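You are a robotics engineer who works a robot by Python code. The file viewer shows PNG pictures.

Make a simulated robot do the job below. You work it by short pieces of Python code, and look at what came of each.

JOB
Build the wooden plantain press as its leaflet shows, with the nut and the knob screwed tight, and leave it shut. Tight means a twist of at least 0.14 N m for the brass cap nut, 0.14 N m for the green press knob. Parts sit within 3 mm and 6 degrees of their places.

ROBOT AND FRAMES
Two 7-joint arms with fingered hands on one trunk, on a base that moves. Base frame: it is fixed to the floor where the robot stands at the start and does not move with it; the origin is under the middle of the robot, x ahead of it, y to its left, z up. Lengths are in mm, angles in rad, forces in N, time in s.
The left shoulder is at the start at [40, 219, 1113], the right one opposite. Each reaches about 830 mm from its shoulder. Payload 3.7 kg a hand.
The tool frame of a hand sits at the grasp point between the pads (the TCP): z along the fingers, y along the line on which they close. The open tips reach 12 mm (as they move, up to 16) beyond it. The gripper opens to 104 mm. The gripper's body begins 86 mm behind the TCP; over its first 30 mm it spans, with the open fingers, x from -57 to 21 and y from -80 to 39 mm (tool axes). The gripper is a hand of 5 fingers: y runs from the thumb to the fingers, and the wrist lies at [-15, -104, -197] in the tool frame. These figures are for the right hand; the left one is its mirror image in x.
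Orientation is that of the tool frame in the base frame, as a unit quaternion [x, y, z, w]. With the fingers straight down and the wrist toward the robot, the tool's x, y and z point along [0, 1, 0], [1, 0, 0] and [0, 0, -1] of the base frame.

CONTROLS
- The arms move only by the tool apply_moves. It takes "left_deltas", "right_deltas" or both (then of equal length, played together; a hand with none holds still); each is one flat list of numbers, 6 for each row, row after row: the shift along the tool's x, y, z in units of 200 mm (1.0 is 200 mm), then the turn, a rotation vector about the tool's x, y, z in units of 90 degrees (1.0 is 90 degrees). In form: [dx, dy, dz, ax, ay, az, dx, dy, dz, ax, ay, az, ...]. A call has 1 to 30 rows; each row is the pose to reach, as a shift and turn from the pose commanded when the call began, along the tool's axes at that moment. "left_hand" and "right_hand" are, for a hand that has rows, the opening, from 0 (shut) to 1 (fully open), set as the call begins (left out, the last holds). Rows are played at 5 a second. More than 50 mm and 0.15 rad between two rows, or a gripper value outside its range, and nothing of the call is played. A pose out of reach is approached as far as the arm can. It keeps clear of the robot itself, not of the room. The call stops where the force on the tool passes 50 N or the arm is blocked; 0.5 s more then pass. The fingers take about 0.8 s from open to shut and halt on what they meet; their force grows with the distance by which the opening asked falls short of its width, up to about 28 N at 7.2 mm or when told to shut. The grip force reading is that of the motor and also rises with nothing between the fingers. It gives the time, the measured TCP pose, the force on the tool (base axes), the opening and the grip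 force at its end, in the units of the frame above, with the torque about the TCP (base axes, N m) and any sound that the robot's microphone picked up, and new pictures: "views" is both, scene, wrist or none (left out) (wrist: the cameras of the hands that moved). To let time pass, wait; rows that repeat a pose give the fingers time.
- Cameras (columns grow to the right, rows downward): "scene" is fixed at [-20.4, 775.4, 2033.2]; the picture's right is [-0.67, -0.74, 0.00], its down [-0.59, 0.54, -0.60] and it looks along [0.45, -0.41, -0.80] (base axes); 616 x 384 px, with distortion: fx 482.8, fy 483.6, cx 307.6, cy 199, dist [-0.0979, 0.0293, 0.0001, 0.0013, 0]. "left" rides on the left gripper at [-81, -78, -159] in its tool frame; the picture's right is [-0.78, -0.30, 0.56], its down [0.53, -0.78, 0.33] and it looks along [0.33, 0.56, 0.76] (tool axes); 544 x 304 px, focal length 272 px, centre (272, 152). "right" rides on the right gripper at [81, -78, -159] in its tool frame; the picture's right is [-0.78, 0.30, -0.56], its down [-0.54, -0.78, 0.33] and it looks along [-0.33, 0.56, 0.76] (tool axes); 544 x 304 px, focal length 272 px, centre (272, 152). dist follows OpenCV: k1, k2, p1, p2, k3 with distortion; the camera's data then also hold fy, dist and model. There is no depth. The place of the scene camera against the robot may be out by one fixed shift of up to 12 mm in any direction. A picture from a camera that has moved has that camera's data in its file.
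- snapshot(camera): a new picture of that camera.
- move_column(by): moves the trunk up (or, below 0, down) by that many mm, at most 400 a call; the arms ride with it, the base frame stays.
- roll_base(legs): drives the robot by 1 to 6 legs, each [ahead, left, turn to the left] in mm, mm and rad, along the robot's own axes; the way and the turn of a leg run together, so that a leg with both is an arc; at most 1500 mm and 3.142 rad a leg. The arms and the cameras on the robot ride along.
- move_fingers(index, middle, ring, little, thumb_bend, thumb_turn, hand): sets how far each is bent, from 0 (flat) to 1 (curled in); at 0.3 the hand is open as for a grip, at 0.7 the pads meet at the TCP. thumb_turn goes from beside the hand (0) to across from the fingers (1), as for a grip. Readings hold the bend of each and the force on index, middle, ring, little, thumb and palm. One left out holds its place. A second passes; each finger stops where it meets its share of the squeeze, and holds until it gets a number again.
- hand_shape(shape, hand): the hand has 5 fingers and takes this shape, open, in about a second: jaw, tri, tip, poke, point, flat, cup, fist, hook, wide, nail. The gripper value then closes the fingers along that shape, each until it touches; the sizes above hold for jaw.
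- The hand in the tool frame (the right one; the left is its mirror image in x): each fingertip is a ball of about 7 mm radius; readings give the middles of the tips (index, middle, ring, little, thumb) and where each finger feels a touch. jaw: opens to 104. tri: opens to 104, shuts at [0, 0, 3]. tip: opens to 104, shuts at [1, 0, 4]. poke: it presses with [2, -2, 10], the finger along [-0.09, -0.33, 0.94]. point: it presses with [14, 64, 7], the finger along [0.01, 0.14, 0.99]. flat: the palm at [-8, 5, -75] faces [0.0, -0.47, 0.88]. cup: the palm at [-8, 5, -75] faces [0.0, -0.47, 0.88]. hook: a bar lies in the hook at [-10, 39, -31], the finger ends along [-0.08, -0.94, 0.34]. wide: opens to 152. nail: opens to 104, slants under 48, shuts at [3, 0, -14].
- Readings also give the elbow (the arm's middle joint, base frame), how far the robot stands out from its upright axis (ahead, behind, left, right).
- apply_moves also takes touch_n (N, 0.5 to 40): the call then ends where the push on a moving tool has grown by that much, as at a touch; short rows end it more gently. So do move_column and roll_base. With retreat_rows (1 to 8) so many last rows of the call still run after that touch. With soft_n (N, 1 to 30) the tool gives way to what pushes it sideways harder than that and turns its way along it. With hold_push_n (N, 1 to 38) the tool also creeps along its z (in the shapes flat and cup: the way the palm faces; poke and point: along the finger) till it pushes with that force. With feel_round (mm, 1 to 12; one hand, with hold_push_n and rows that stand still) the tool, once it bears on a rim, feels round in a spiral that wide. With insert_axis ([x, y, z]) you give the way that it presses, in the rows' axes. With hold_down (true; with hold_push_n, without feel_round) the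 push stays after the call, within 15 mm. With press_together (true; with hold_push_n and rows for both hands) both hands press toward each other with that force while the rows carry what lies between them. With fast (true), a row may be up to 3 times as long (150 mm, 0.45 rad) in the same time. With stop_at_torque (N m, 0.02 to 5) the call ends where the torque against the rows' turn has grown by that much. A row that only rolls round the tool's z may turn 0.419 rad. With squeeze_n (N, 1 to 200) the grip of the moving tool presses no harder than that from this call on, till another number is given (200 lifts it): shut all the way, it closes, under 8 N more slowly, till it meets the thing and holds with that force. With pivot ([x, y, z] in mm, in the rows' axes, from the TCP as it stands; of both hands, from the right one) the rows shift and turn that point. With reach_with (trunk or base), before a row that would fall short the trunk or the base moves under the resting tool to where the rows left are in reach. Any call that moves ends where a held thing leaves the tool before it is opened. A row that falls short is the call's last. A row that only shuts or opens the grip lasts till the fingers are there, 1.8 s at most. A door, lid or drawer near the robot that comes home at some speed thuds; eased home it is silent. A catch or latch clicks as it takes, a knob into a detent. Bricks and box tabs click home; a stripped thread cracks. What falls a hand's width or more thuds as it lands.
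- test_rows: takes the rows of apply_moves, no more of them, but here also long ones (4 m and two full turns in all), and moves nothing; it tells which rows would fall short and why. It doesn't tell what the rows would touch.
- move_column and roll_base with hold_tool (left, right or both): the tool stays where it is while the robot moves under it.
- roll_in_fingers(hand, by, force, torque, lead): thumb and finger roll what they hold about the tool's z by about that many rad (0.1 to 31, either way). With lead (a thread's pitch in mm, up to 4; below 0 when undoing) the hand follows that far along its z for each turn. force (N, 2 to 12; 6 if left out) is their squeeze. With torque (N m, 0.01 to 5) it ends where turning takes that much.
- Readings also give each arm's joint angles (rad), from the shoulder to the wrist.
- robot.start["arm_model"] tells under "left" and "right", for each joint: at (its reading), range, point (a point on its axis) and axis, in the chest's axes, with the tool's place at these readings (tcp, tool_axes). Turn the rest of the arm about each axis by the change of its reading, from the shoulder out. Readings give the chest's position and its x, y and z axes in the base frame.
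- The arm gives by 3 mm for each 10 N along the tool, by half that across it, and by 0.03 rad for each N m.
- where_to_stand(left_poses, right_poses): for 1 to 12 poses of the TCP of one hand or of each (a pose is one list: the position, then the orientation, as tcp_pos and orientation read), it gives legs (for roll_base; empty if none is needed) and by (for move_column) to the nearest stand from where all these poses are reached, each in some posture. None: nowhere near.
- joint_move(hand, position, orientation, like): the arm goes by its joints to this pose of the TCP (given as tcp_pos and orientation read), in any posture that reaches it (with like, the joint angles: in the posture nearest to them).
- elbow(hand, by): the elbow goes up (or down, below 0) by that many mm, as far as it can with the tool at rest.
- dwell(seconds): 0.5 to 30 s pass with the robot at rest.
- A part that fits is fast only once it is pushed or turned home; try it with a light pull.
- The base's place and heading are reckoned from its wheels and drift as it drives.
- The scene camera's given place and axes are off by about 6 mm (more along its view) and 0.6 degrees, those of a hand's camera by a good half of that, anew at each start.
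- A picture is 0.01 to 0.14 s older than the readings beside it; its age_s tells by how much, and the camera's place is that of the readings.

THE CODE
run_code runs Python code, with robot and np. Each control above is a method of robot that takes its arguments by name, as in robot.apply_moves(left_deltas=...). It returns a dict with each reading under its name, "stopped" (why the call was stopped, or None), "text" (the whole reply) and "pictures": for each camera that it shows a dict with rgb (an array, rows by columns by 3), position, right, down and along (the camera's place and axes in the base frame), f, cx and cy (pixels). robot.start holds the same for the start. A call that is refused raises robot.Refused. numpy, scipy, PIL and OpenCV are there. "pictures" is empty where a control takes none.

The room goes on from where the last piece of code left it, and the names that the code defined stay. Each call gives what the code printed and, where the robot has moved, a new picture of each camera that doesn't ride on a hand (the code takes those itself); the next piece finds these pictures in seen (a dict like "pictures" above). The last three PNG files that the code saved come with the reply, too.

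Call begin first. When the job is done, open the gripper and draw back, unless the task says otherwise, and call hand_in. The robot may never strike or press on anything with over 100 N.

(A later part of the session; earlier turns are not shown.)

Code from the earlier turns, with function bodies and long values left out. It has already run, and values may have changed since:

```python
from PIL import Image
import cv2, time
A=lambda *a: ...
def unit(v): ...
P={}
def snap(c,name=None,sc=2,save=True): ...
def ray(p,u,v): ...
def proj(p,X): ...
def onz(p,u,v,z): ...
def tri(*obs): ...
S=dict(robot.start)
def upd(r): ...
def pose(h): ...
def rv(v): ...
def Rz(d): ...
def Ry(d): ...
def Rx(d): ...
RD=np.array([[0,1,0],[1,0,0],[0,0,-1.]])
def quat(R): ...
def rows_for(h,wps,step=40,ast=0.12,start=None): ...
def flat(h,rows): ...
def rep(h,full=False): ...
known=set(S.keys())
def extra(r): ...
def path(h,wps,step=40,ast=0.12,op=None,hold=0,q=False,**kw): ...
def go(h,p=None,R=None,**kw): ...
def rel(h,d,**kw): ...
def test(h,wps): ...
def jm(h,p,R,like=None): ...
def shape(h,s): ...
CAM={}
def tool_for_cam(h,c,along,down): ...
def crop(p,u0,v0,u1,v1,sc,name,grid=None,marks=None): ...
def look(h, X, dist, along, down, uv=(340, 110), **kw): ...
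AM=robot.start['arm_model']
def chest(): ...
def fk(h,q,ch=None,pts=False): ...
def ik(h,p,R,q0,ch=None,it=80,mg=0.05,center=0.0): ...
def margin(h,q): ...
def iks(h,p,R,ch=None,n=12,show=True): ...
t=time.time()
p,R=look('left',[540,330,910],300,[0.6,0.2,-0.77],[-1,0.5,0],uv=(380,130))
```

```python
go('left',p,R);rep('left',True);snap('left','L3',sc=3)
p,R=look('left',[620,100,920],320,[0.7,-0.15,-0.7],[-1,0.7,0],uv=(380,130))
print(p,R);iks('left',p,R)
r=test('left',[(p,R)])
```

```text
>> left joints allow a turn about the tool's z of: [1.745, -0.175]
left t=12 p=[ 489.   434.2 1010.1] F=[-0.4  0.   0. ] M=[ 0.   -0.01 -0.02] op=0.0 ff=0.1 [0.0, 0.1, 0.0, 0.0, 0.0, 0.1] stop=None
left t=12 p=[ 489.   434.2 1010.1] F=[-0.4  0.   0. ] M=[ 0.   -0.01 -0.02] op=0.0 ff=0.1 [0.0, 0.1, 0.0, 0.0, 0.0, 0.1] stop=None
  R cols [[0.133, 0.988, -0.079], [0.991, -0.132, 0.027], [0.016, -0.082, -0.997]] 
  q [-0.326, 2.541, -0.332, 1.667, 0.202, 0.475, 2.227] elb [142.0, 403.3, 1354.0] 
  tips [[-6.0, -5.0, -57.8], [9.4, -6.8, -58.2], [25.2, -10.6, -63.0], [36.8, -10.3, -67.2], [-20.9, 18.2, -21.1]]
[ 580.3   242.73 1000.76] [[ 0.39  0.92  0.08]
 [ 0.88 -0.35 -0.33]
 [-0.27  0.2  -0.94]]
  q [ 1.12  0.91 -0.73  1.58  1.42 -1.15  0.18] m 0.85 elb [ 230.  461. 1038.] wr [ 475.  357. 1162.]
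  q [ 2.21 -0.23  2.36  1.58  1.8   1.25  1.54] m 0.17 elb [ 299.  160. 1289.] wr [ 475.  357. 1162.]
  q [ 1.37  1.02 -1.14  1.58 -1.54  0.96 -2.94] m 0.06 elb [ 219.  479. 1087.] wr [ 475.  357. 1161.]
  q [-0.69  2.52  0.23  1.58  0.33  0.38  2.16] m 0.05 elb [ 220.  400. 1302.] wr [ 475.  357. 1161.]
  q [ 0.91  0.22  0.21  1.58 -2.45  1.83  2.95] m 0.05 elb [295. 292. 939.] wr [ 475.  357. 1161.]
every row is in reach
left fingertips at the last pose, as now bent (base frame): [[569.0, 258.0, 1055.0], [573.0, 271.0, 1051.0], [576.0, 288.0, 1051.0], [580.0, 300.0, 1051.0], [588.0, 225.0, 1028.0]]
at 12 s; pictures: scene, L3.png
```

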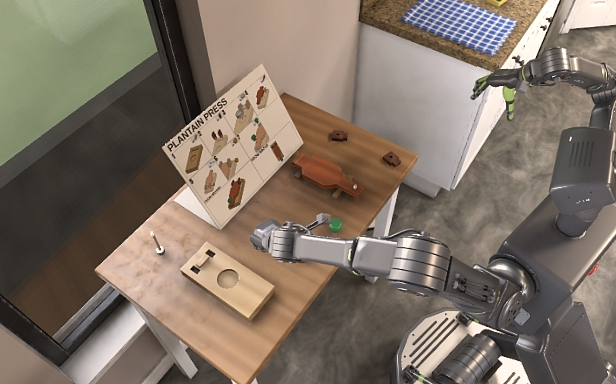

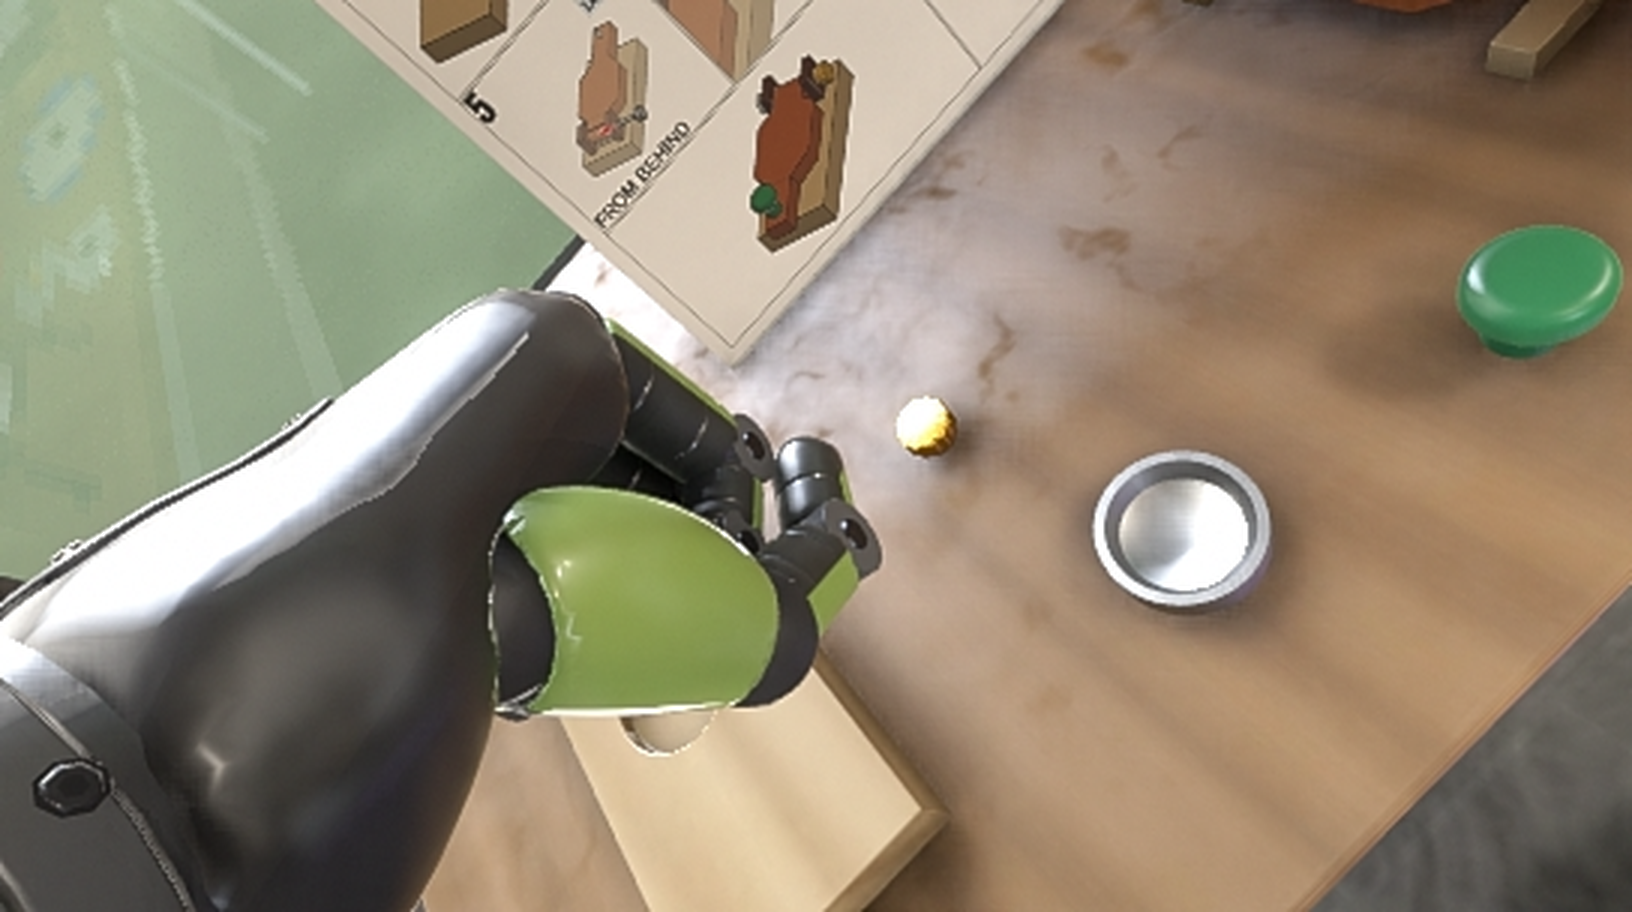

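```python
go('left',[470,400,1130])
jm('left',[500,270,1130],R,like=[1.2,0.9,-0.73,1.7,1.42,-1.15,0.18]);rep('left',True)
go('left',p+A(0,0,15),R);snap('left','L4',sc=3)
```

```text
>> left joints allow a turn about the tool's z of: [1.571, 0.0]
left t=13 p=[ 471.7  398.2 1130.3] F=[0.  0.  0.7] M=[ 0.03 -0.01  0.  ] op=0.0 ff=0.1 [0.1, 0.0, 0.1, 0.1, 0.1, 0.1] stop=None
left t=17 p=[ 500.4  270.4 1129.3] F=[ 0.2 -0.6  0. ] M=[0.04 0.03 0.  ] op=0.0 ff=0.0 [0.0, 0.1, 0.0, 0.0, 0.0, 0.0] stop=None
left t=17 p=[ 500.4  270.4 1129.3] F=[ 0.2 -0.6  0. ] M=[0.04 0.03 0.  ] op=0.0 ff=0.0 [0.0, 0.1, 0.0, 0.0, 0.0, 0.0] stop=None
  R cols [[0.393, 0.878, -0.275], [0.916, -0.348, 0.198], [0.078, -0.329, -0.941]] 
  q [1.447, 1.105, -0.782, 1.716, 1.655, -1.365, 0.321] elb [195.9, 495.1, 1108.5] 
  tips [[-6.0, -5.0, -57.8], [9.4, -6.8, -58.2], [25.2, -10.6, -63.0], [36.8, -10.3, -67.2], [-20.9, 18.2, -21.1]]
   >> left joints allow a turn about the tool's z of: [1.571, -2.618]
left t=19 p=[ 582.2  241.3 1018.6] F=[-0.4 -0.1  1. ] M=[-0.01 -0.02 -0.01] op=0.0 ff=0.1 [0.1, 0.0, 0.1, 0.0, 0.0, 0.2] stop=None
at 19 s; pictures: scene, L4.png
```

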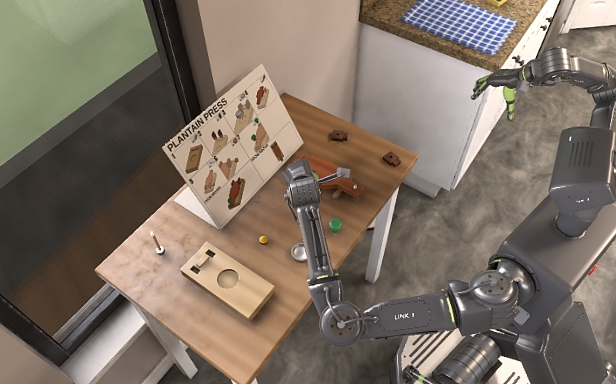

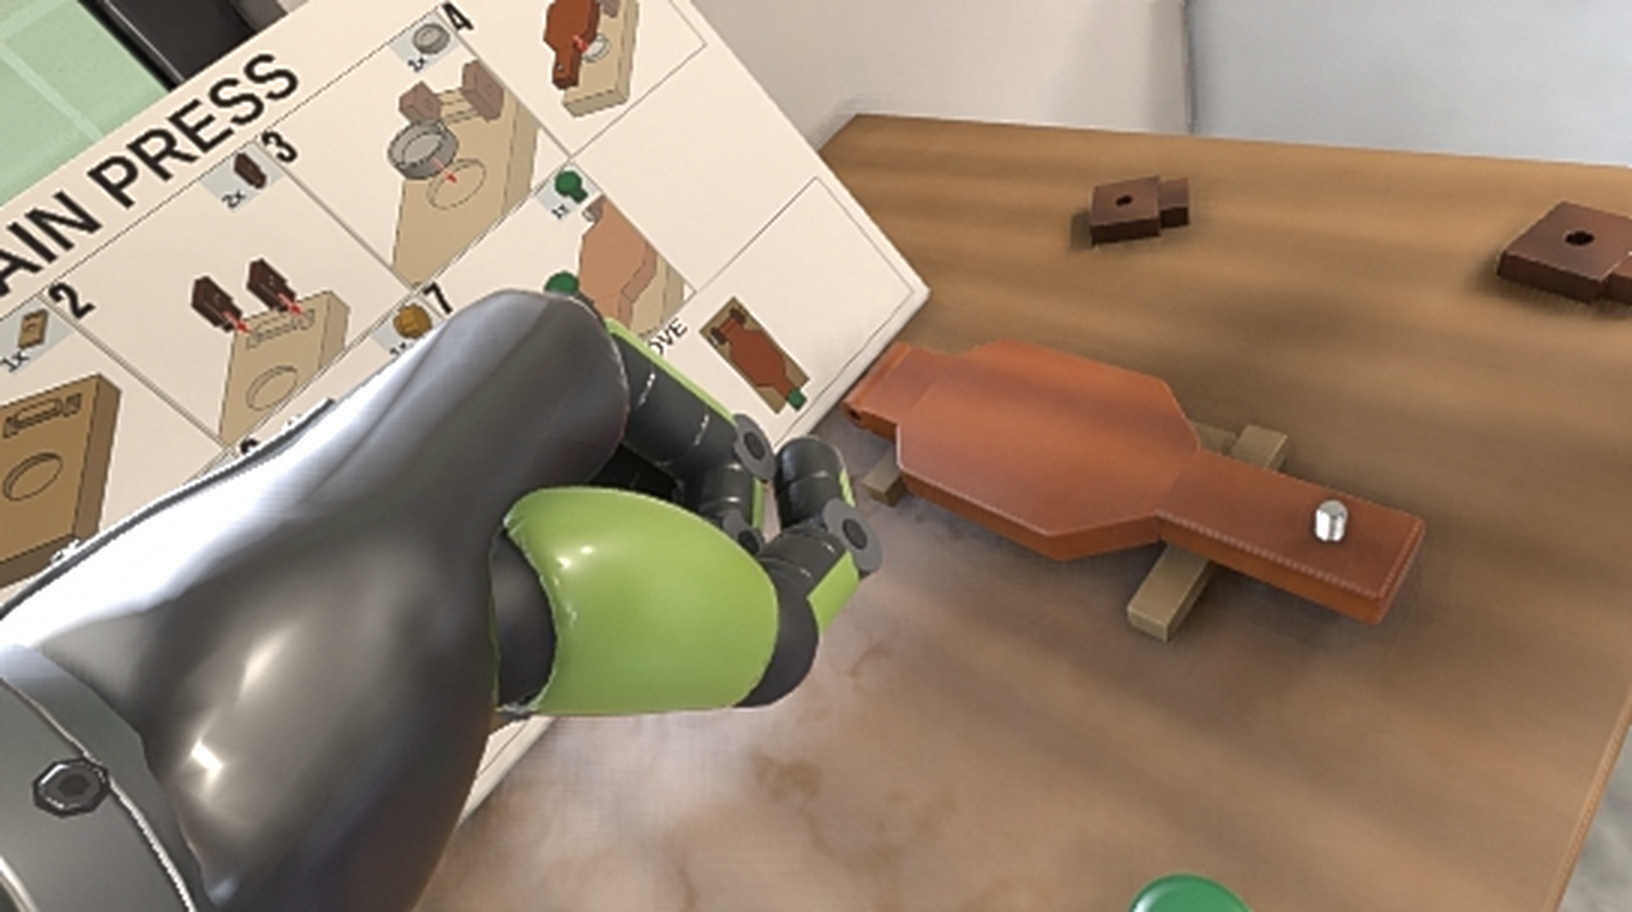

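```python
go('left',[430,330,1130],Rz(-10)@RD)
snap('scene','s1',save=False)
th=np.linspace(0,2*np.pi,24,endpoint=False)
crop('s1',300,150,616,384,4,'a',grid=20,marks=np.r_[np.stack([360*np.cos(th),360*np.sin(th),0*th+250],1),[[0,0,z] for z in range(300,1200,100)]])
for c in ([250,-480,1050],[200,-520,1100]):
  for dn in ([0,0,-1],[-1,0,0],[1,0,0],[-1,0,-1]):
    p,R=tool_for_cam('right',c,A(100,0,600)-A(c),dn);print(c,dn,p);iks('right',p,R,n=6)
```

```text
>> left joints allow a turn about the tool's z of: [1.745, -2.269]
left t=20 p=[ 428.8  330.  1127.7] F=[ 0.   1.1 -1.4] M=[-0.02 -0.02  0.  ] op=0.0 ff=0.0 [0.0, 0.0, 0.1, 0.0, 0.1, 0.1] stop=None
[250, -480, 1050] [0, 0, -1] [ 213.13 -367.02  895.34]
  q [ 0.87  1.53 -1.16  1.72 -0.68  1.77  1.9 ] m 0.24 elb [  71. -537. 1097.] wr [ 349. -500. 1013.]
  q [ 0.5   1.51 -0.77  1.72  2.45 -1.79 -1.22] m 0.22 elb [  69. -536. 1091.] wr [ 349. -500. 1013.]
  q [1.86 0.09 2.2  1.73 0.72 1.82 0.25] m 0.19 elb [ 346. -266. 1191.] wr [ 349. -500. 1013.]
[250, -480, 1050] [-1, 0, 0] [ 172.28 -348.48  928.74]
  q [-0.33  2.2  -0.93  1.9   0.22  1.3   2.5 ] m 0.36 elb [ 109. -486. 1273.] wr [ 194. -559. 1002.]
  q [-0.7   0.84  0.9   1.9   2.2  -1.91  0.71] m 0.10 elb [ -79. -466.  951.] wr [ 194. -559. 1002.]
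  q [ 1.41  1.99 -1.85  1.9  -0.56  1.45 -2.92] m 0.09 elb [ -69. -518. 1124.] wr [ 194. -559. 1002.]
  q [-0.66  0.81  0.9   1.9  -0.96  1.95 -2.41] m 0.06 elb [ -76. -461.  940.] wr [ 194. -559. 1002.]
[250, -480, 1050] [1, 0, 0] [ 242.51 -338.84  915.61]
  q [ 0.99  1.64 -1.01  2.12  2.23 -1.69 -2.22] m 0.32 elb [  43. -538. 1123.] wr [ 311. -418. 1114.]
  q [ 1.13  1.63 -1.14  2.12 -0.91  1.7   0.92] m 0.31 elb [  43. -538. 1120.] wr [ 311. -418. 1113.]
  q [-0.35  1.43  0.45  2.12 -0.98  1.84  1.03] m 0.17 elb [  45. -536. 1072.] wr [ 311. -418. 1113.]
[250, -480, 1050] [-1, 0, -1] [ 180.15 -363.76  909.81]
  q [-0.13  1.87 -0.69  1.72 -0.22  1.48  2.33] m 0.53 elb [  67. -527. 1191.] wr [ 266. -559.  978.]
  q [-0.57  1.07  0.58  1.72  2.31 -1.93 -0.08] m 0.08 elb [ -22. -504.  982.] wr [ 266. -559.  978.]
[200, -520, 1100] [0, 0, -1] [ 176.88 -407.7   942.21]
  q [ 0.48  1.81 -0.85  1.75 -0.53  1.77  1.77] m 0.24 elb [  25. -532. 1173.] wr [ 297. -552. 1064.]
  q [ 0.55  1.8  -0.91  1.75  2.6  -1.78 -1.35] m 0.23 elb [  22. -533. 1166.] wr [ 297. -552. 1064.]
  q [2.03 0.25 2.1  1.76 0.57 1.8  0.27] m 0.20 elb [ 317. -316. 1238.] wr [ 297. -552. 1064.]
[200, -520, 1100] [-1, 0, 0] [ 138.01 -385.66  972.9 ]
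  q [-0.19  2.31 -1.2   1.88  0.24  1.46  2.36] m 0.26 elb [  85. -468. 1307.] wr [ 142. -596. 1050.]
  q [ 1.62  2.19 -1.79  1.88 -0.61  1.68 -2.82] m 0.18 elb [-127. -490. 1100.] wr [ 142. -596. 1050.]
  q [-0.93  0.83  1.2   1.88 -0.81  1.96 -2.5 ] m 0.05 elb [-114. -468.  987.] wr [ 142. -596. 1050.]
  q [-0.93  0.83  1.2   1.88  2.33 -1.96  0.65] m 0.05 elb [-114. -468.  988.] wr [ 142. -596. 1050.]
[200, -520, 1100] [1, 0, 0] [ 209.35 -380.61  963.9 ]
  q [ 0.66  2.01 -0.73  2.13 -0.72  1.61  0.65] m 0.38 elb [ -23. -513. 1219.] wr [ 261. -461. 1166.]
  q [ 1.1   1.88 -1.01  2.13  2.33 -1.77 -2.33] m 0.24 elb [ -25. -528. 1158.] wr [ 261. -461. 1166.]
  q [ 1.83 -0.19  1.59  2.14 -2.32 -1.8   1.63] m 0.21 elb [ 346. -181. 1194.] wr [ 261. -461. 1166.]
[200, -520, 1100] [-1, 0, -1] [ 144.96 -400.85  955.72]
  q [-0.07  2.12 -0.98  1.74 -0.03  1.56  2.07] m 0.44 elb [  63. -500. 1262.] wr [ 211. -601. 1030.]
  q [-0.99  1.07  1.03  1.74  2.43 -1.96 -0.11] m 0.05 elb [ -67. -507. 1028.] wr [ 211. -601. 1030.]
at 21 s; pictures: scene, a.png
```

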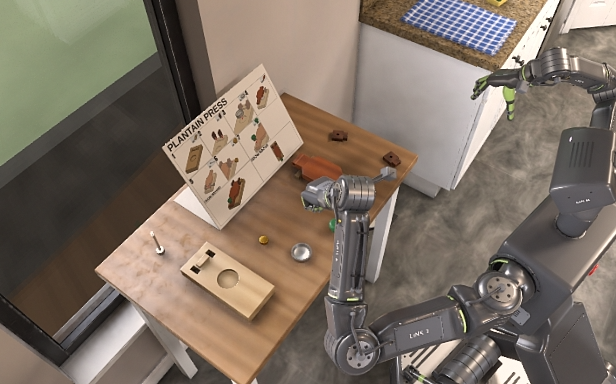

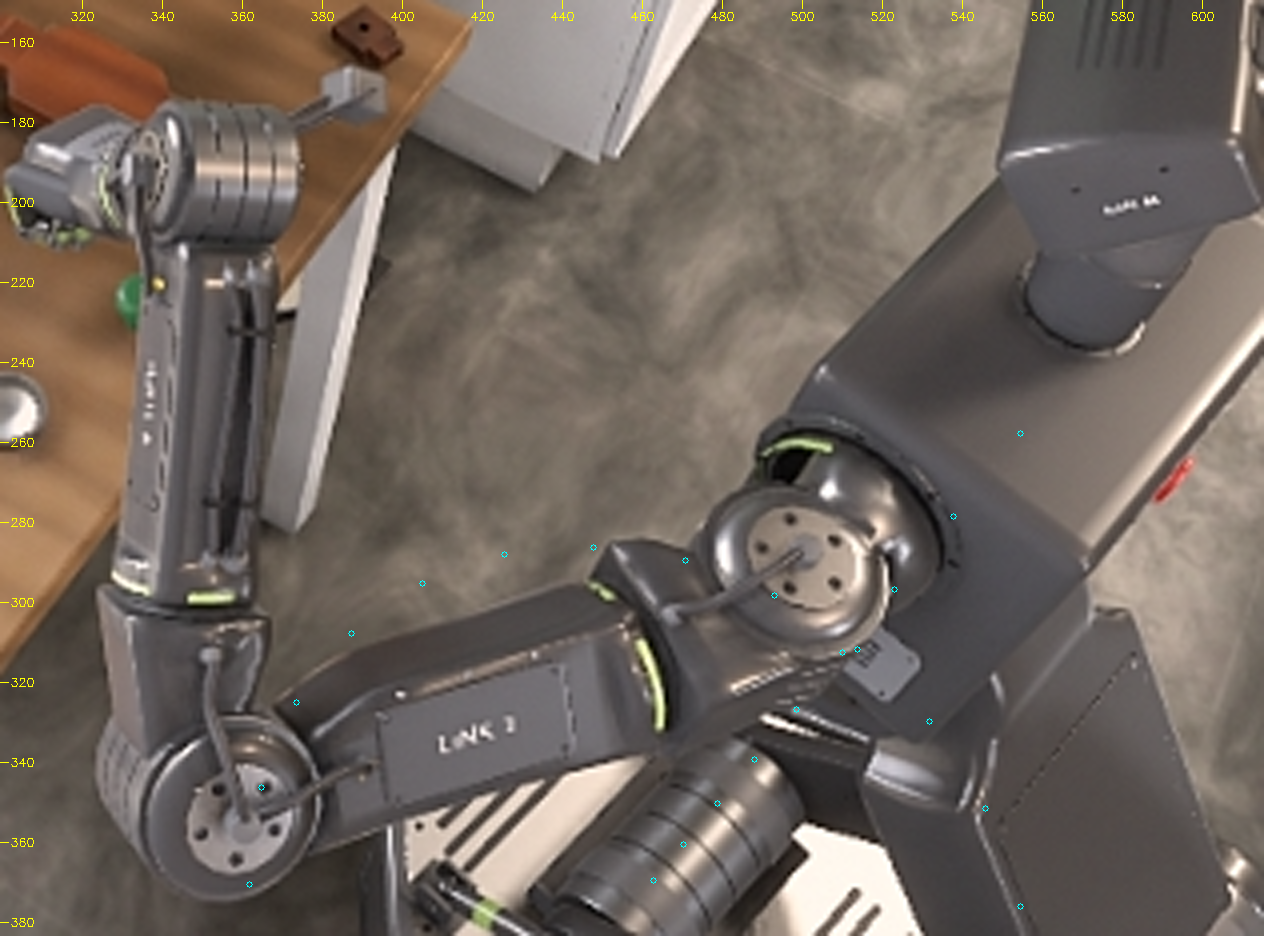

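```python
r=upd(robot.roll_base(legs=[[0,0,0.214],[0,230,0],[220,0,0]]));print(r['text'])
```

```text
time: 24.9
left_tcp_pos: [527.7, 685.9, 1127.8]
left_orientation: [0.693, 0.721, 0.001, -0.001]
left_contact_force: [-0.5, 0.6, 0.7]
left_moment: [-0.03, -0.01, 0.02]
left_opening: 0.0
left_finger_force: 0.0
left_shape: fist
left_bend: [1.0, 1.0, 1.0, 1.0, 0.86, 0.85]
left_finger forces: [0.1, 0.0, 0.0, 0.1, 0.1, 0.1]
left_fingertips: [[-6.0, -5.0, -57.8], [9.4, -6.8, -58.2], [25.2, -10.6, -63.0], [36.8, -10.3, -67.2], [-20.9, 18.2, -21.1]]
left_joint angles: [1.593, 1.201, -0.819, 1.913, 1.508, -1.74, 0.489]
left_elbow: [234.5, 807.9, 1127.7]
right_tcp_pos: [599.7, 105.4, 1130.4]
right_orientation: [0.629, 0.777, -0.002, -0.001]
right_contact_force: [-0.1, -0.5, 0.5]
right_moment: [-0.01, 0.04, 0.02]
right_opening: 103.8
right_finger_force: 0.1
right_shape: jaw
right_bend: [0.3, 0.3, 0.3, 0.3, 0.3, 0.97]
right_finger forces: [0.0, 0.0, 0.0, 0.1, 0.0, 0.0]
right_fingertips: [[5.8, 57.5, 3.2], [-11.1, 58.7, 4.5], [-27.6, 58.9, -0.1], [-43.2, 57.3, -19.3], [-0.1, -59.2, 2.7]]
right_joint angles: [2.073, 1.154, -1.281, 2.164, -1.531, 1.735, -2.136]
right_elbow: [444.9, -182.0, 1185.5]
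trunk travel left (down, up): [-350.0, 121.0]
robot x, y, heading: [177.7, 272.0, 0.211]
stands out: [475.0, 374.0, 584.0, 571.0]
chest position: [177.0, 274.4, 1112.2]
chest axes: [[0.978, 0.2088, -0.0019], [-0.2088, 0.978, -0.0003], [0.0018, 0.0007, 1.0]]
at 25 s; pictures: scene
```

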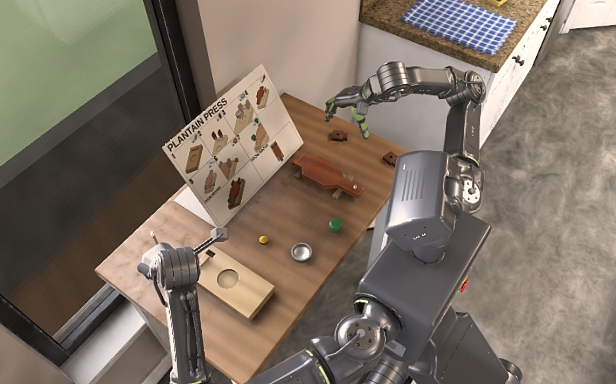

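```python
def lookR(h,X,dist,R,uv=(340,110)):
    Rc=R@CAM[h][1]; d=Rc@unit([(uv[0]-272)/272,(uv[1]-152)/272,1])
    return A(X)-d*dist-R@CAM[h][0]
def chk(h,p,R,q0=None):
    q,e=ik(h,A(p),R,S[h+'_joint angles'] if q0 is None else q0,center=0.3)
    ps=fk(h,q,None,True)[3]
    print('  chk',A(p).round(),'e %.3f'%e,'q',q,'m %.2f'%margin(h,q),'elb',ps[3].round(),'wr',ps[5].round()); return q
HB=A(590,545,922)
cands=[(Rz(12)@RD,300,(370,110)),(Rz(-20)@RD,300,(370,130)),(Rz(40)@Ry(10)@RD,280,(370,110)),(Rz(12)@Rx(-25)@RD,280,(370,110))]
for R,d,uv in cands:
    chk('left',lookR('left',HB,d,R,uv),R)
R,d,uv=cands[0]
go('left',lookR('left',HB,d,R,uv),R);snap('left','B1',sc=3)
```

```text
chk [ 493.  617. 1019.] e 0.000 q [ 1.52  1.33 -1.07  2.37  1.34 -1.56  1.01] m 0.14 elb [ 198.  812. 1119.] wr [ 387.  610. 1216.]
  chk [ 556.  642. 1028.] e 0.000 q [ 1.39  1.25 -0.96  1.98  1.59 -1.35  0.17] m 0.54 elb [ 222.  808. 1103.] wr [ 463.  692. 1225.]
  chk [ 490.  579. 1013.] e 0.000 q [ 1.9   1.06 -1.48  2.3   1.47 -1.81  1.68] m 0.20 elb [ 274.  790. 1171.] wr [ 428.  546. 1225.]
  chk [498. 643. 957.] e 0.000 q [ 0.9   1.69 -0.89  2.24  1.57 -0.78  0.75] m 0.27 elb [  95.  803. 1137.] wr [ 375.  716. 1129.]
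   >> left joints allow a turn about the tool's z of: [3.84, -2.269]
left t=26 p=[ 490.8  616.2 1019.8] F=[ 0.7 -0.1  0.2] M=[ 0.01 -0.02  0.01] op=0.0 ff=0.0 [0.0, 0.1, 0.0, 0.0, 0.0, 0.1] stop=None
at 26 s; pictures: scene, B1.png
```

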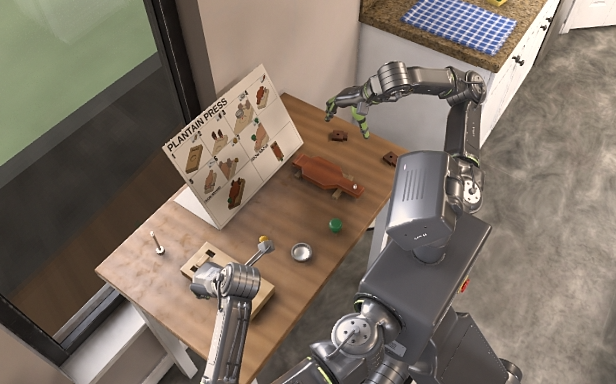

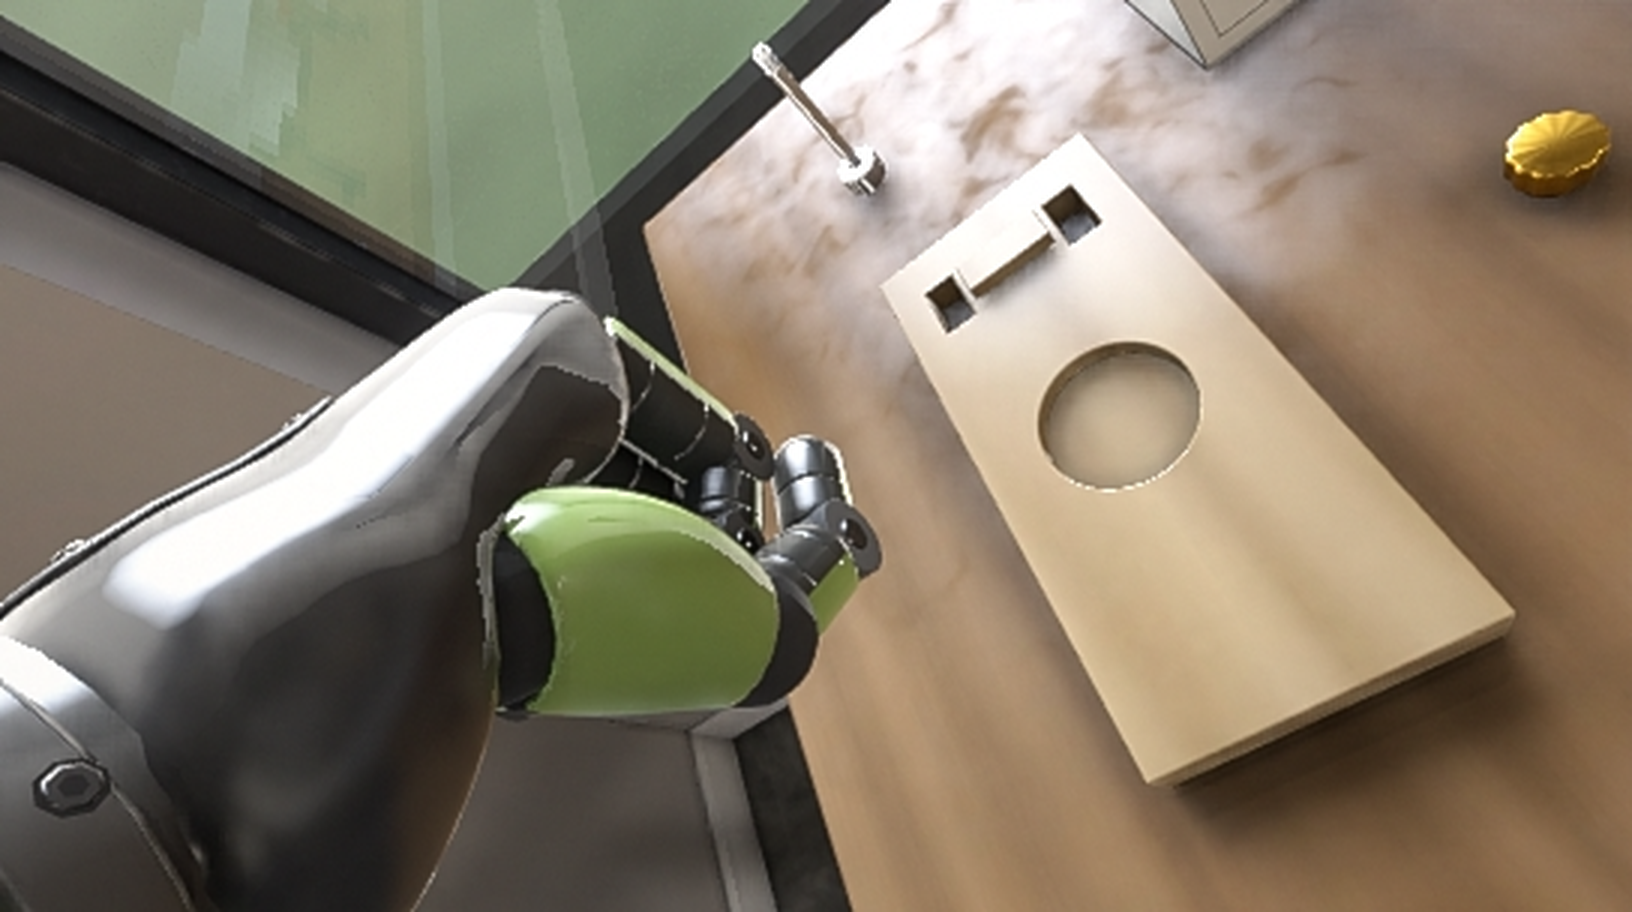

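```python
HH=A(620,550,922)
cands=[(Rz(-25)@Ry(12)@RD,260,(380,130)),(Rz(45)@Ry(15)@RD,250,(380,100)),(Rz(12)@Rx(-25)@Ry(25)@RD,250,(370,110)),(Rz(-60)@Ry(5)@RD,260,(390,130)),(Rz(12)@Ry(-25)@RD,270,(370,100)),(Rz(0)@Rx(20)@Ry(10)@RD,240,(370,100))]
for R,d,uv in cands:
    chk('left',lookR('left',HH,d,R,uv),R)
```

```text
chk [ 633.  640. 1002.] e 0.000 q [ 1.53  0.91 -1.18  1.55  1.55 -1.5  -0.02] m 0.51 elb [ 325.  772. 1114.] wr [ 584.  679. 1217.]
  chk [521. 592. 987.] e 0.000 q [ 1.79  1.03 -1.49  2.15  1.42 -1.77  1.65] m 0.24 elb [ 287.  787. 1154.] wr [ 475.  568. 1205.]
  chk [572. 653. 950.] e 0.000 q [ 1.24  1.12 -1.02  1.6   1.73 -1.45  0.49] m 0.56 elb [ 256.  798. 1074.] wr [ 538.  756. 1146.]
  chk [ 685.  624. 1000.] e 0.000 q [ 1.48  0.68 -1.05  1.13  1.72 -1.58 -0.8 ] m 0.43 elb [ 382.  731. 1101.] wr [ 655.  707. 1205.]
  chk [510. 623. 953.] e 0.137 q [ 0.35  1.48 -0.41  2.46  0.57 -1.01  1.17] m 0.05 elb [ 133.  809. 1085.] wr [ 367.  632. 1092.]
  chk [ 574.  620. 1002.] e 0.000 q [ 1.75  0.94 -1.46  2.04  1.2  -1.68  0.74] m 0.33 elb [ 313.  776. 1152.] wr [ 505.  561. 1207.]
at 26 s; pictures: none, as the robot has not moved
```

```python
def settle(t=0.5):
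    upd(robot.dwell(seconds=t))
TP={}
_snap=snap
def snap(c,name=None,sc=3,save=True):
    p=_snap(c,name,sc,save)
    if c!='scene': p['tool']=pose(c); p['hand']=c
    return p
P['B1']['hand']='left';P['B1']['tool']=pose('left')
for i,k in enumerate([1,5,0,2,3]):
    R,d,uv=cands[k]
    if k==3: d+=25
    if k==2: d+=20
    go('left',lookR('left',HH,d,R,uv),R,q=True);settle();snap('left',f'B{i+2}',save=False)
def sheet(names,out,sc=1.5,cols=2):
    ims=[cv2.resize(P[n]['rgb'] if isinstance(n,str) else n,None,fx=sc,fy=sc,interpolation=cv2.INTER_CUBIC) for n in names]
    while len(ims)%cols: ims.append(ims[0]*0)
    Image.fromarray(np.vstack([np.hstack(ims[i:i+cols]) for i in range(0,len(ims),cols)])).save(out+'.png')
sheet([f'B{i}' for i in range(1,7)],'a')
```

```text
>> left joints allow a turn about the tool's z of: [4.014, -1.92]
   >> left joints allow a turn about the tool's z of: [2.793, -2.443]
   >> left joints allow a turn about the tool's z of: [1.222, -2.793]
   >> left joints allow a turn about the tool's z of: [1.571, -2.094]
   >> left joints allow a turn about the tool's z of: [0.698, -3.316]
at 38 s; pictures: scene, a.png
```

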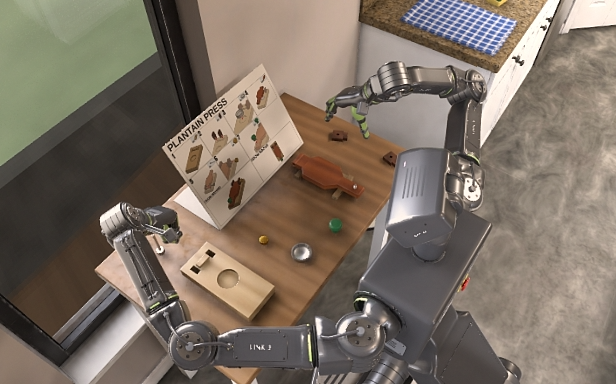

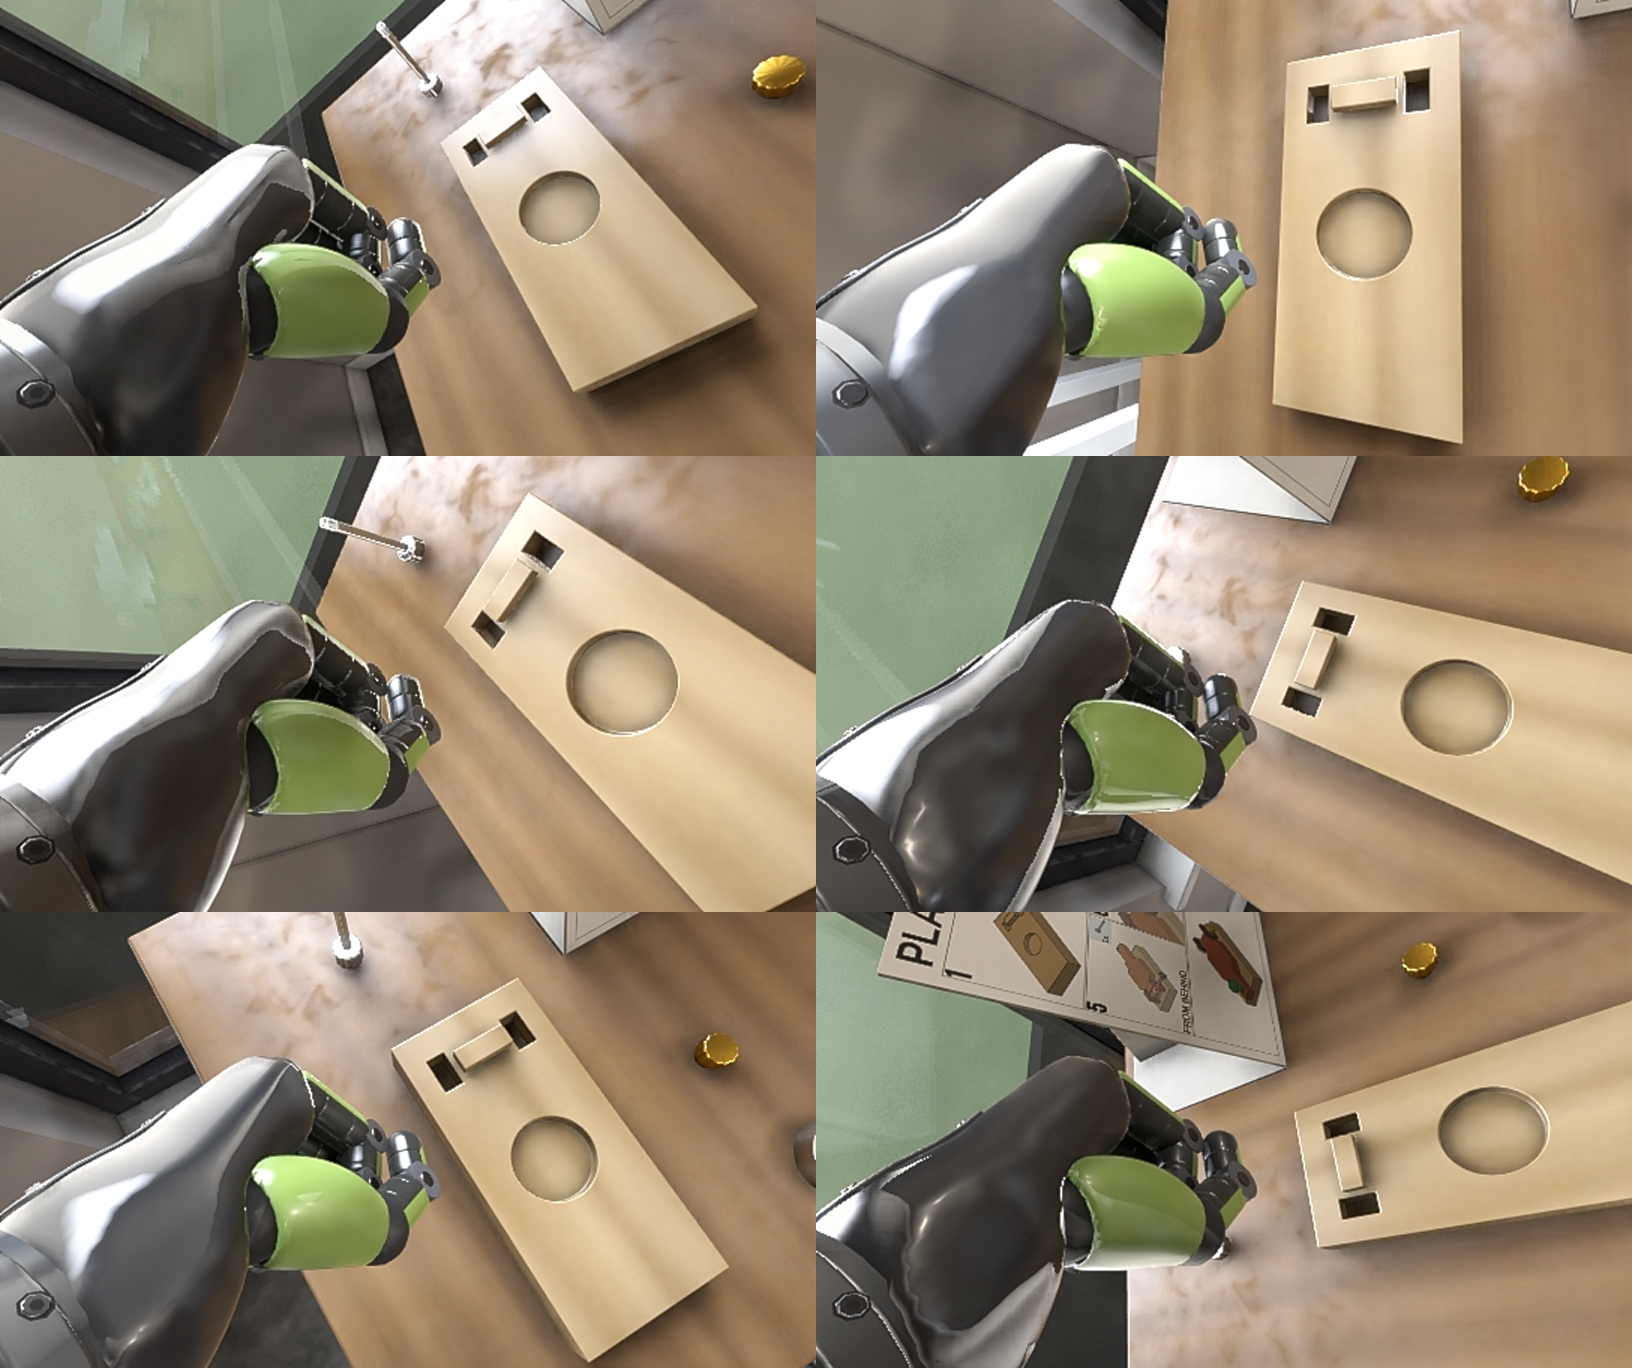

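```python
def sh(i,X,Y,cols=2,sc=1.5):
    return ((X-(i%cols)*544*sc+.5)/sc-.5,(Y-(i//cols)*304*sc+.5)/sc-.5)
C={'FR':[(0,540,67),(1,1459,31),(2,529,493),(3,1303,582),(4,517,979),(5,1294,1112)],
'FL':[(0,441,144),(1,1287,64),(2,445,627),(3,1250,714),(4,391,1051),(5,1318,1246)],
'NL':[(0,576,391),(1,1273,403),(4,589,1361)],'NR':[(0,757,306),(1,1463,443),(4,728,1266)]}
for k,o in C.items(): print(k,tri(*[(f'B{i+1}',)+sh(i,X,Y) for i,X,Y in o]))
_extra=extra
def extra(r):
    for l in r['text'].split('\n'):
        k=l.split(':')[0]
        if k not in known and l.strip() and 'joints allow a turn' not in l: print('   >>',l)
path('left',[(pose('left')[0]+A(-30,20,70),None),([520,790,1100],Rz(12)@RD)])
shape('right','fist')
rc=[(Rz(30)@RD,290,(170,110)),(Rz(60)@Ry(-10)@RD,270,(160,130)),(Rz(80)@Ry(-5)@RD,260,(160,130)),(Rz(10)@Rx(20)@Ry(-5)@RD,260,(170,110)),(Rz(40)@Rx(25)@Ry(10)@RD,260,(170,110)),(Rz(50)@Rx(-10)@Ry(-15)@RD,270,(170,110))]
for R,d,uv in rc:
    chk('right',lookR('right',HH,d,R,uv),R)
print(S['right_joint angles'])
iks('right',lookR('right',HH,270,rc[1][0],(160,130)),rc[1][0])
```

```text
FR (array([709.02, 532.11, 889.  ]), array([1.55, 0.82, 0.6 , 0.43, 2.23, 3.64]))
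FL (array([684.59, 638.52, 889.92]), array([1.62, 0.86, 0.51, 1.18, 2.68, 3.72]))
NL (array([449.76, 586.89, 888.76]), array([0.93, 0.82, 0.4 ]))
NR (array([473.91, 479.85, 888.54]), array([0.44, 0.3 , 0.6 ]))
left t=41 p=[ 519.1  790.6 1099.2] F=[-0.5 -0.2 -0.5] M=[-0.01  0.02  0.08] op=0.0 ff=0.0 [0.0, 0.1, 0.0, 0.0, 0.0, 0.0] stop=None
  chk [ 603.  433. 1010.] e 0.000 q [ 1.97  0.22 -1.71  1.82 -1.84  1.26 -1.76] m 0.62 elb [ 554.   78. 1240.] wr [ 520.  368. 1208.]
  chk [668. 454. 994.] e 0.000 q [ 1.76  0.36 -1.66  1.66 -1.84  0.82 -2.5 ] m 0.50 elb [ 571.   38. 1177.] wr [ 612.  328. 1170.]
  chk [699. 488. 991.] e 0.546 q [ 1.88  0.4  -1.87  1.38 -1.42  0.69 -2.95] m 0.05 elb [ 563.   22. 1207.] wr [ 704.  277. 1183.]
  chk [576. 435. 945.] e 0.000 q [ 1.79  0.26 -1.79  2.09 -2.29  1.32 -0.97] m 0.43 elb [ 571.   70. 1185.] wr [ 470.  337. 1116.]
  chk [658. 433. 948.] e 0.000 q [ 1.53  0.38 -1.47  1.48 -1.56  1.02 -2.44] m 0.56 elb [ 576.   34. 1111.] wr [ 671.  310. 1135.]
  chk [631. 437. 990.] e 0.000 q [ 1.84  0.34 -1.74  1.96 -2.28  1.06 -1.98] m 0.55 elb [ 567.   42. 1198.] wr [ 523.  329. 1153.]
[2.053, 1.164, -1.281, 2.185, -1.543, 1.723, -2.128]
  q [ 1.38  0.3  -1.16  1.66  1.05 -1.19  0.46] m 0.70 elb [ 573.   55. 1069.] wr [ 612.  328. 1170.]
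  q [ 1.77  0.36 -1.67  1.66 -1.84  0.82 -2.5 ] m 0.50 elb [ 571.   38. 1179.] wr [ 612.  328. 1170.]
at 43 s; pictures: scene
```

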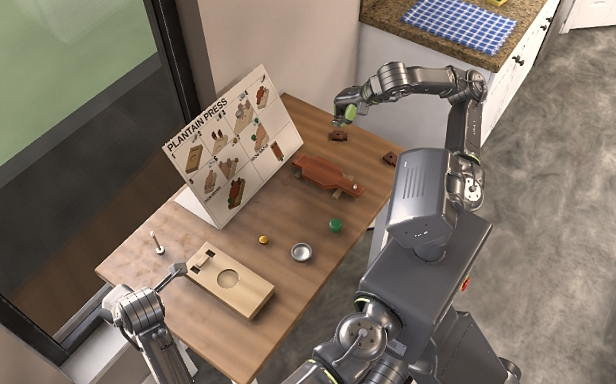

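```python
f3=lambda n,X,Y:(n,(X+.5)/3-.5,(Y+.5)/3-.5)
print('leafBL old',tri(f3('L1',556,732),f3('L2',790,773),f3('L3',734,364),('left0',263,111)))
print('leafBL new',tri(f3('B1',1206,67),('B4',)+sh(3,1331,523),('B5',)+sh(4,566,953),('B6',)+sh(5,1286,1065)))
print('nut new',tri(f3('B1',1557,143),('B4',)+sh(3,1545,473),('B5',)+sh(4,718,1048),('B6',)+sh(5,1420,956)))
print('nut old',tri(f3('L3',927,418),('left0',299,128)))
print('stud old',tri(f3('L4',1331,507),('left0',455,38),('right0',163,127)))
print('NR old',tri(f3('L3',922,811),('left0',290,198.5)))
print('bolt top',tri(f3('B1',762,48),('B3',)+sh(2,324,522)))
print('table corner',tri(f3('B1',644,229),('B3',)+sh(2,317,609),('B5',)+sh(4,128,938)))
```

```text
leafBL old (array([717.04, 468.38, 874.44]), array([1.03, 2.81, 0.27, 4.  ]))
leafBL new (array([728.97, 476.02, 866.98]), array([1.93, 0.14, 1.69, 3.74]))
nut new (array([613.17, 403.98, 876.33]), array([1.1 , 1.08, 2.8 , 2.88]))
nut old (array([614.32, 401.23, 868.93]), array([0.48, 0.48]))
stud old (array([551.84,  91.97, 909.66]), array([3.54, 1.7 , 4.07]))
NR old (array([473.26, 481.98, 875.97]), array([1.5, 1.5]))
bolt top (array([789.03, 643.5 , 961.6 ]), array([0.07, 0.07]))
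table corner (array([874.98, 823.92, 852.94]), array([2.88, 3.27, 2.21]))
at 43 s; pictures: none, as the robot has not moved
```

```python
HH=A(635,570,889)
s=iks('right',[560,150,1100],Rz(30)@RD)
```

```text
q [ 1.92  1.15 -1.19  2.32 -1.49  1.57 -2.24] m 0.19 elb [ 450. -182. 1177.] wr [ 477.   85. 1297.]
  q [-0.17  2.11  0.74  2.32  1.86 -1.07  0.8 ] m 0.19 elb [ 359. -184. 1290.] wr [ 477.   85. 1297.]
at 43 s; pictures: none, as the robot has not moved
```

```python
jm('right',[560,230,1130],Rz(40)@RD,like=[1.7,0.9,-1.19,2.2,1.5,-1.6,0.9]);rep('right',True)
rc=[(Rz(30)@RD,290,(170,110)),(Rz(60)@Ry(-10)@RD,270,(160,130)),(Rz(85)@Ry(-5)@RD,270,(160,130)),(Rz(40)@Rx(25)@Ry(10)@RD,280,(170,110)),(Rz(10)@Rx(20)@Ry(-5)@RD,280,(170,110)),(Rz(30)@Rx(-10)@Ry(-15)@RD,260,(170,110))]
for R,d,uv in rc:
    chk('right',lookR('right',HH,d,R,uv),R)
```

```text
right t=48 p=[ 559.3  230.8 1129.7] F=[0.2 0.4 0.8] M=[-0.01  0.02  0.01] op=0.0 ff=0.1 [0.0, 0.1, 0.0, 0.0, 0.0, 0.0] stop=None
right t=48 p=[ 559.3  230.8 1129.7] F=[0.2 0.4 0.8] M=[-0.01  0.02  0.01] op=0.0 ff=0.1 [0.0, 0.1, 0.0, 0.0, 0.0, 0.0] stop=None
  R cols [[-0.641, 0.768, 0.003], [0.768, 0.641, 0.001], [-0.001, 0.003, -1.0]] 
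  q [1.866, 0.852, -1.075, 2.178, 1.644, -1.625, 0.895] elb [512.2, -111.5, 1193.8] 
  tips [[5.9, -5.2, -57.1], [-10.5, -7.1, -57.0], [-24.8, -8.7, -62.5], [-36.7, -9.5, -67.0], [19.8, 17.2, -19.3]]
  chk [618. 453. 977.] e 0.000 q [ 1.68  0.17 -1.51  1.74  1.07 -1.43  1.28] m 0.58 elb [ 576.   98. 1156.] wr [ 535.  388. 1175.]
  chk [683. 474. 961.] e 0.000 q [ 1.39  0.27 -1.27  1.56  1.05 -1.07  0.46] m 0.67 elb [ 576.   67. 1069.] wr [ 627.  348. 1137.]
  chk [719. 510. 966.] e 0.000 q [ 1.42 -0.   -1.1   0.93  1.46 -1.18 -0.46] m 0.40 elb [ 566.  151. 1081.] wr [ 724.  388. 1153.]
  chk [672. 442. 932.] e 0.000 q [ 1.33  0.3  -1.2   1.39  1.39 -1.19  0.63] m 0.70 elb [ 573.   56. 1054.] wr [ 686.  319. 1118.]
  chk [581. 447. 926.] e 0.000 q [ 1.33  0.24 -1.42  2.04  0.61 -1.61  1.85] m 0.40 elb [ 571.   76. 1047.] wr [ 475.  349. 1097.]
  chk [614. 463. 950.] e 0.000 q [ 1.56  0.1  -1.58  1.87  0.64 -1.59  1.37] m 0.42 elb [ 575.  122. 1115.] wr [ 475.  398. 1113.]
at 48 s; pictures: scene
```

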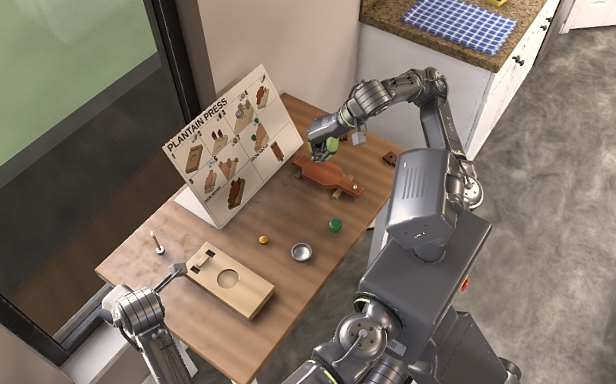

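```python
for i,k in enumerate([0,1,3,4,5]):
    R,d,uv=rc[k]
    go('right',lookR('right',HH,d,R,uv),R,q=True);settle();snap('right',f'R{i+1}',save=False)
sheet([f'R{i}' for i in range(1,6)],'a')
```

```text
at 58 s; pictures: scene, a.png
```

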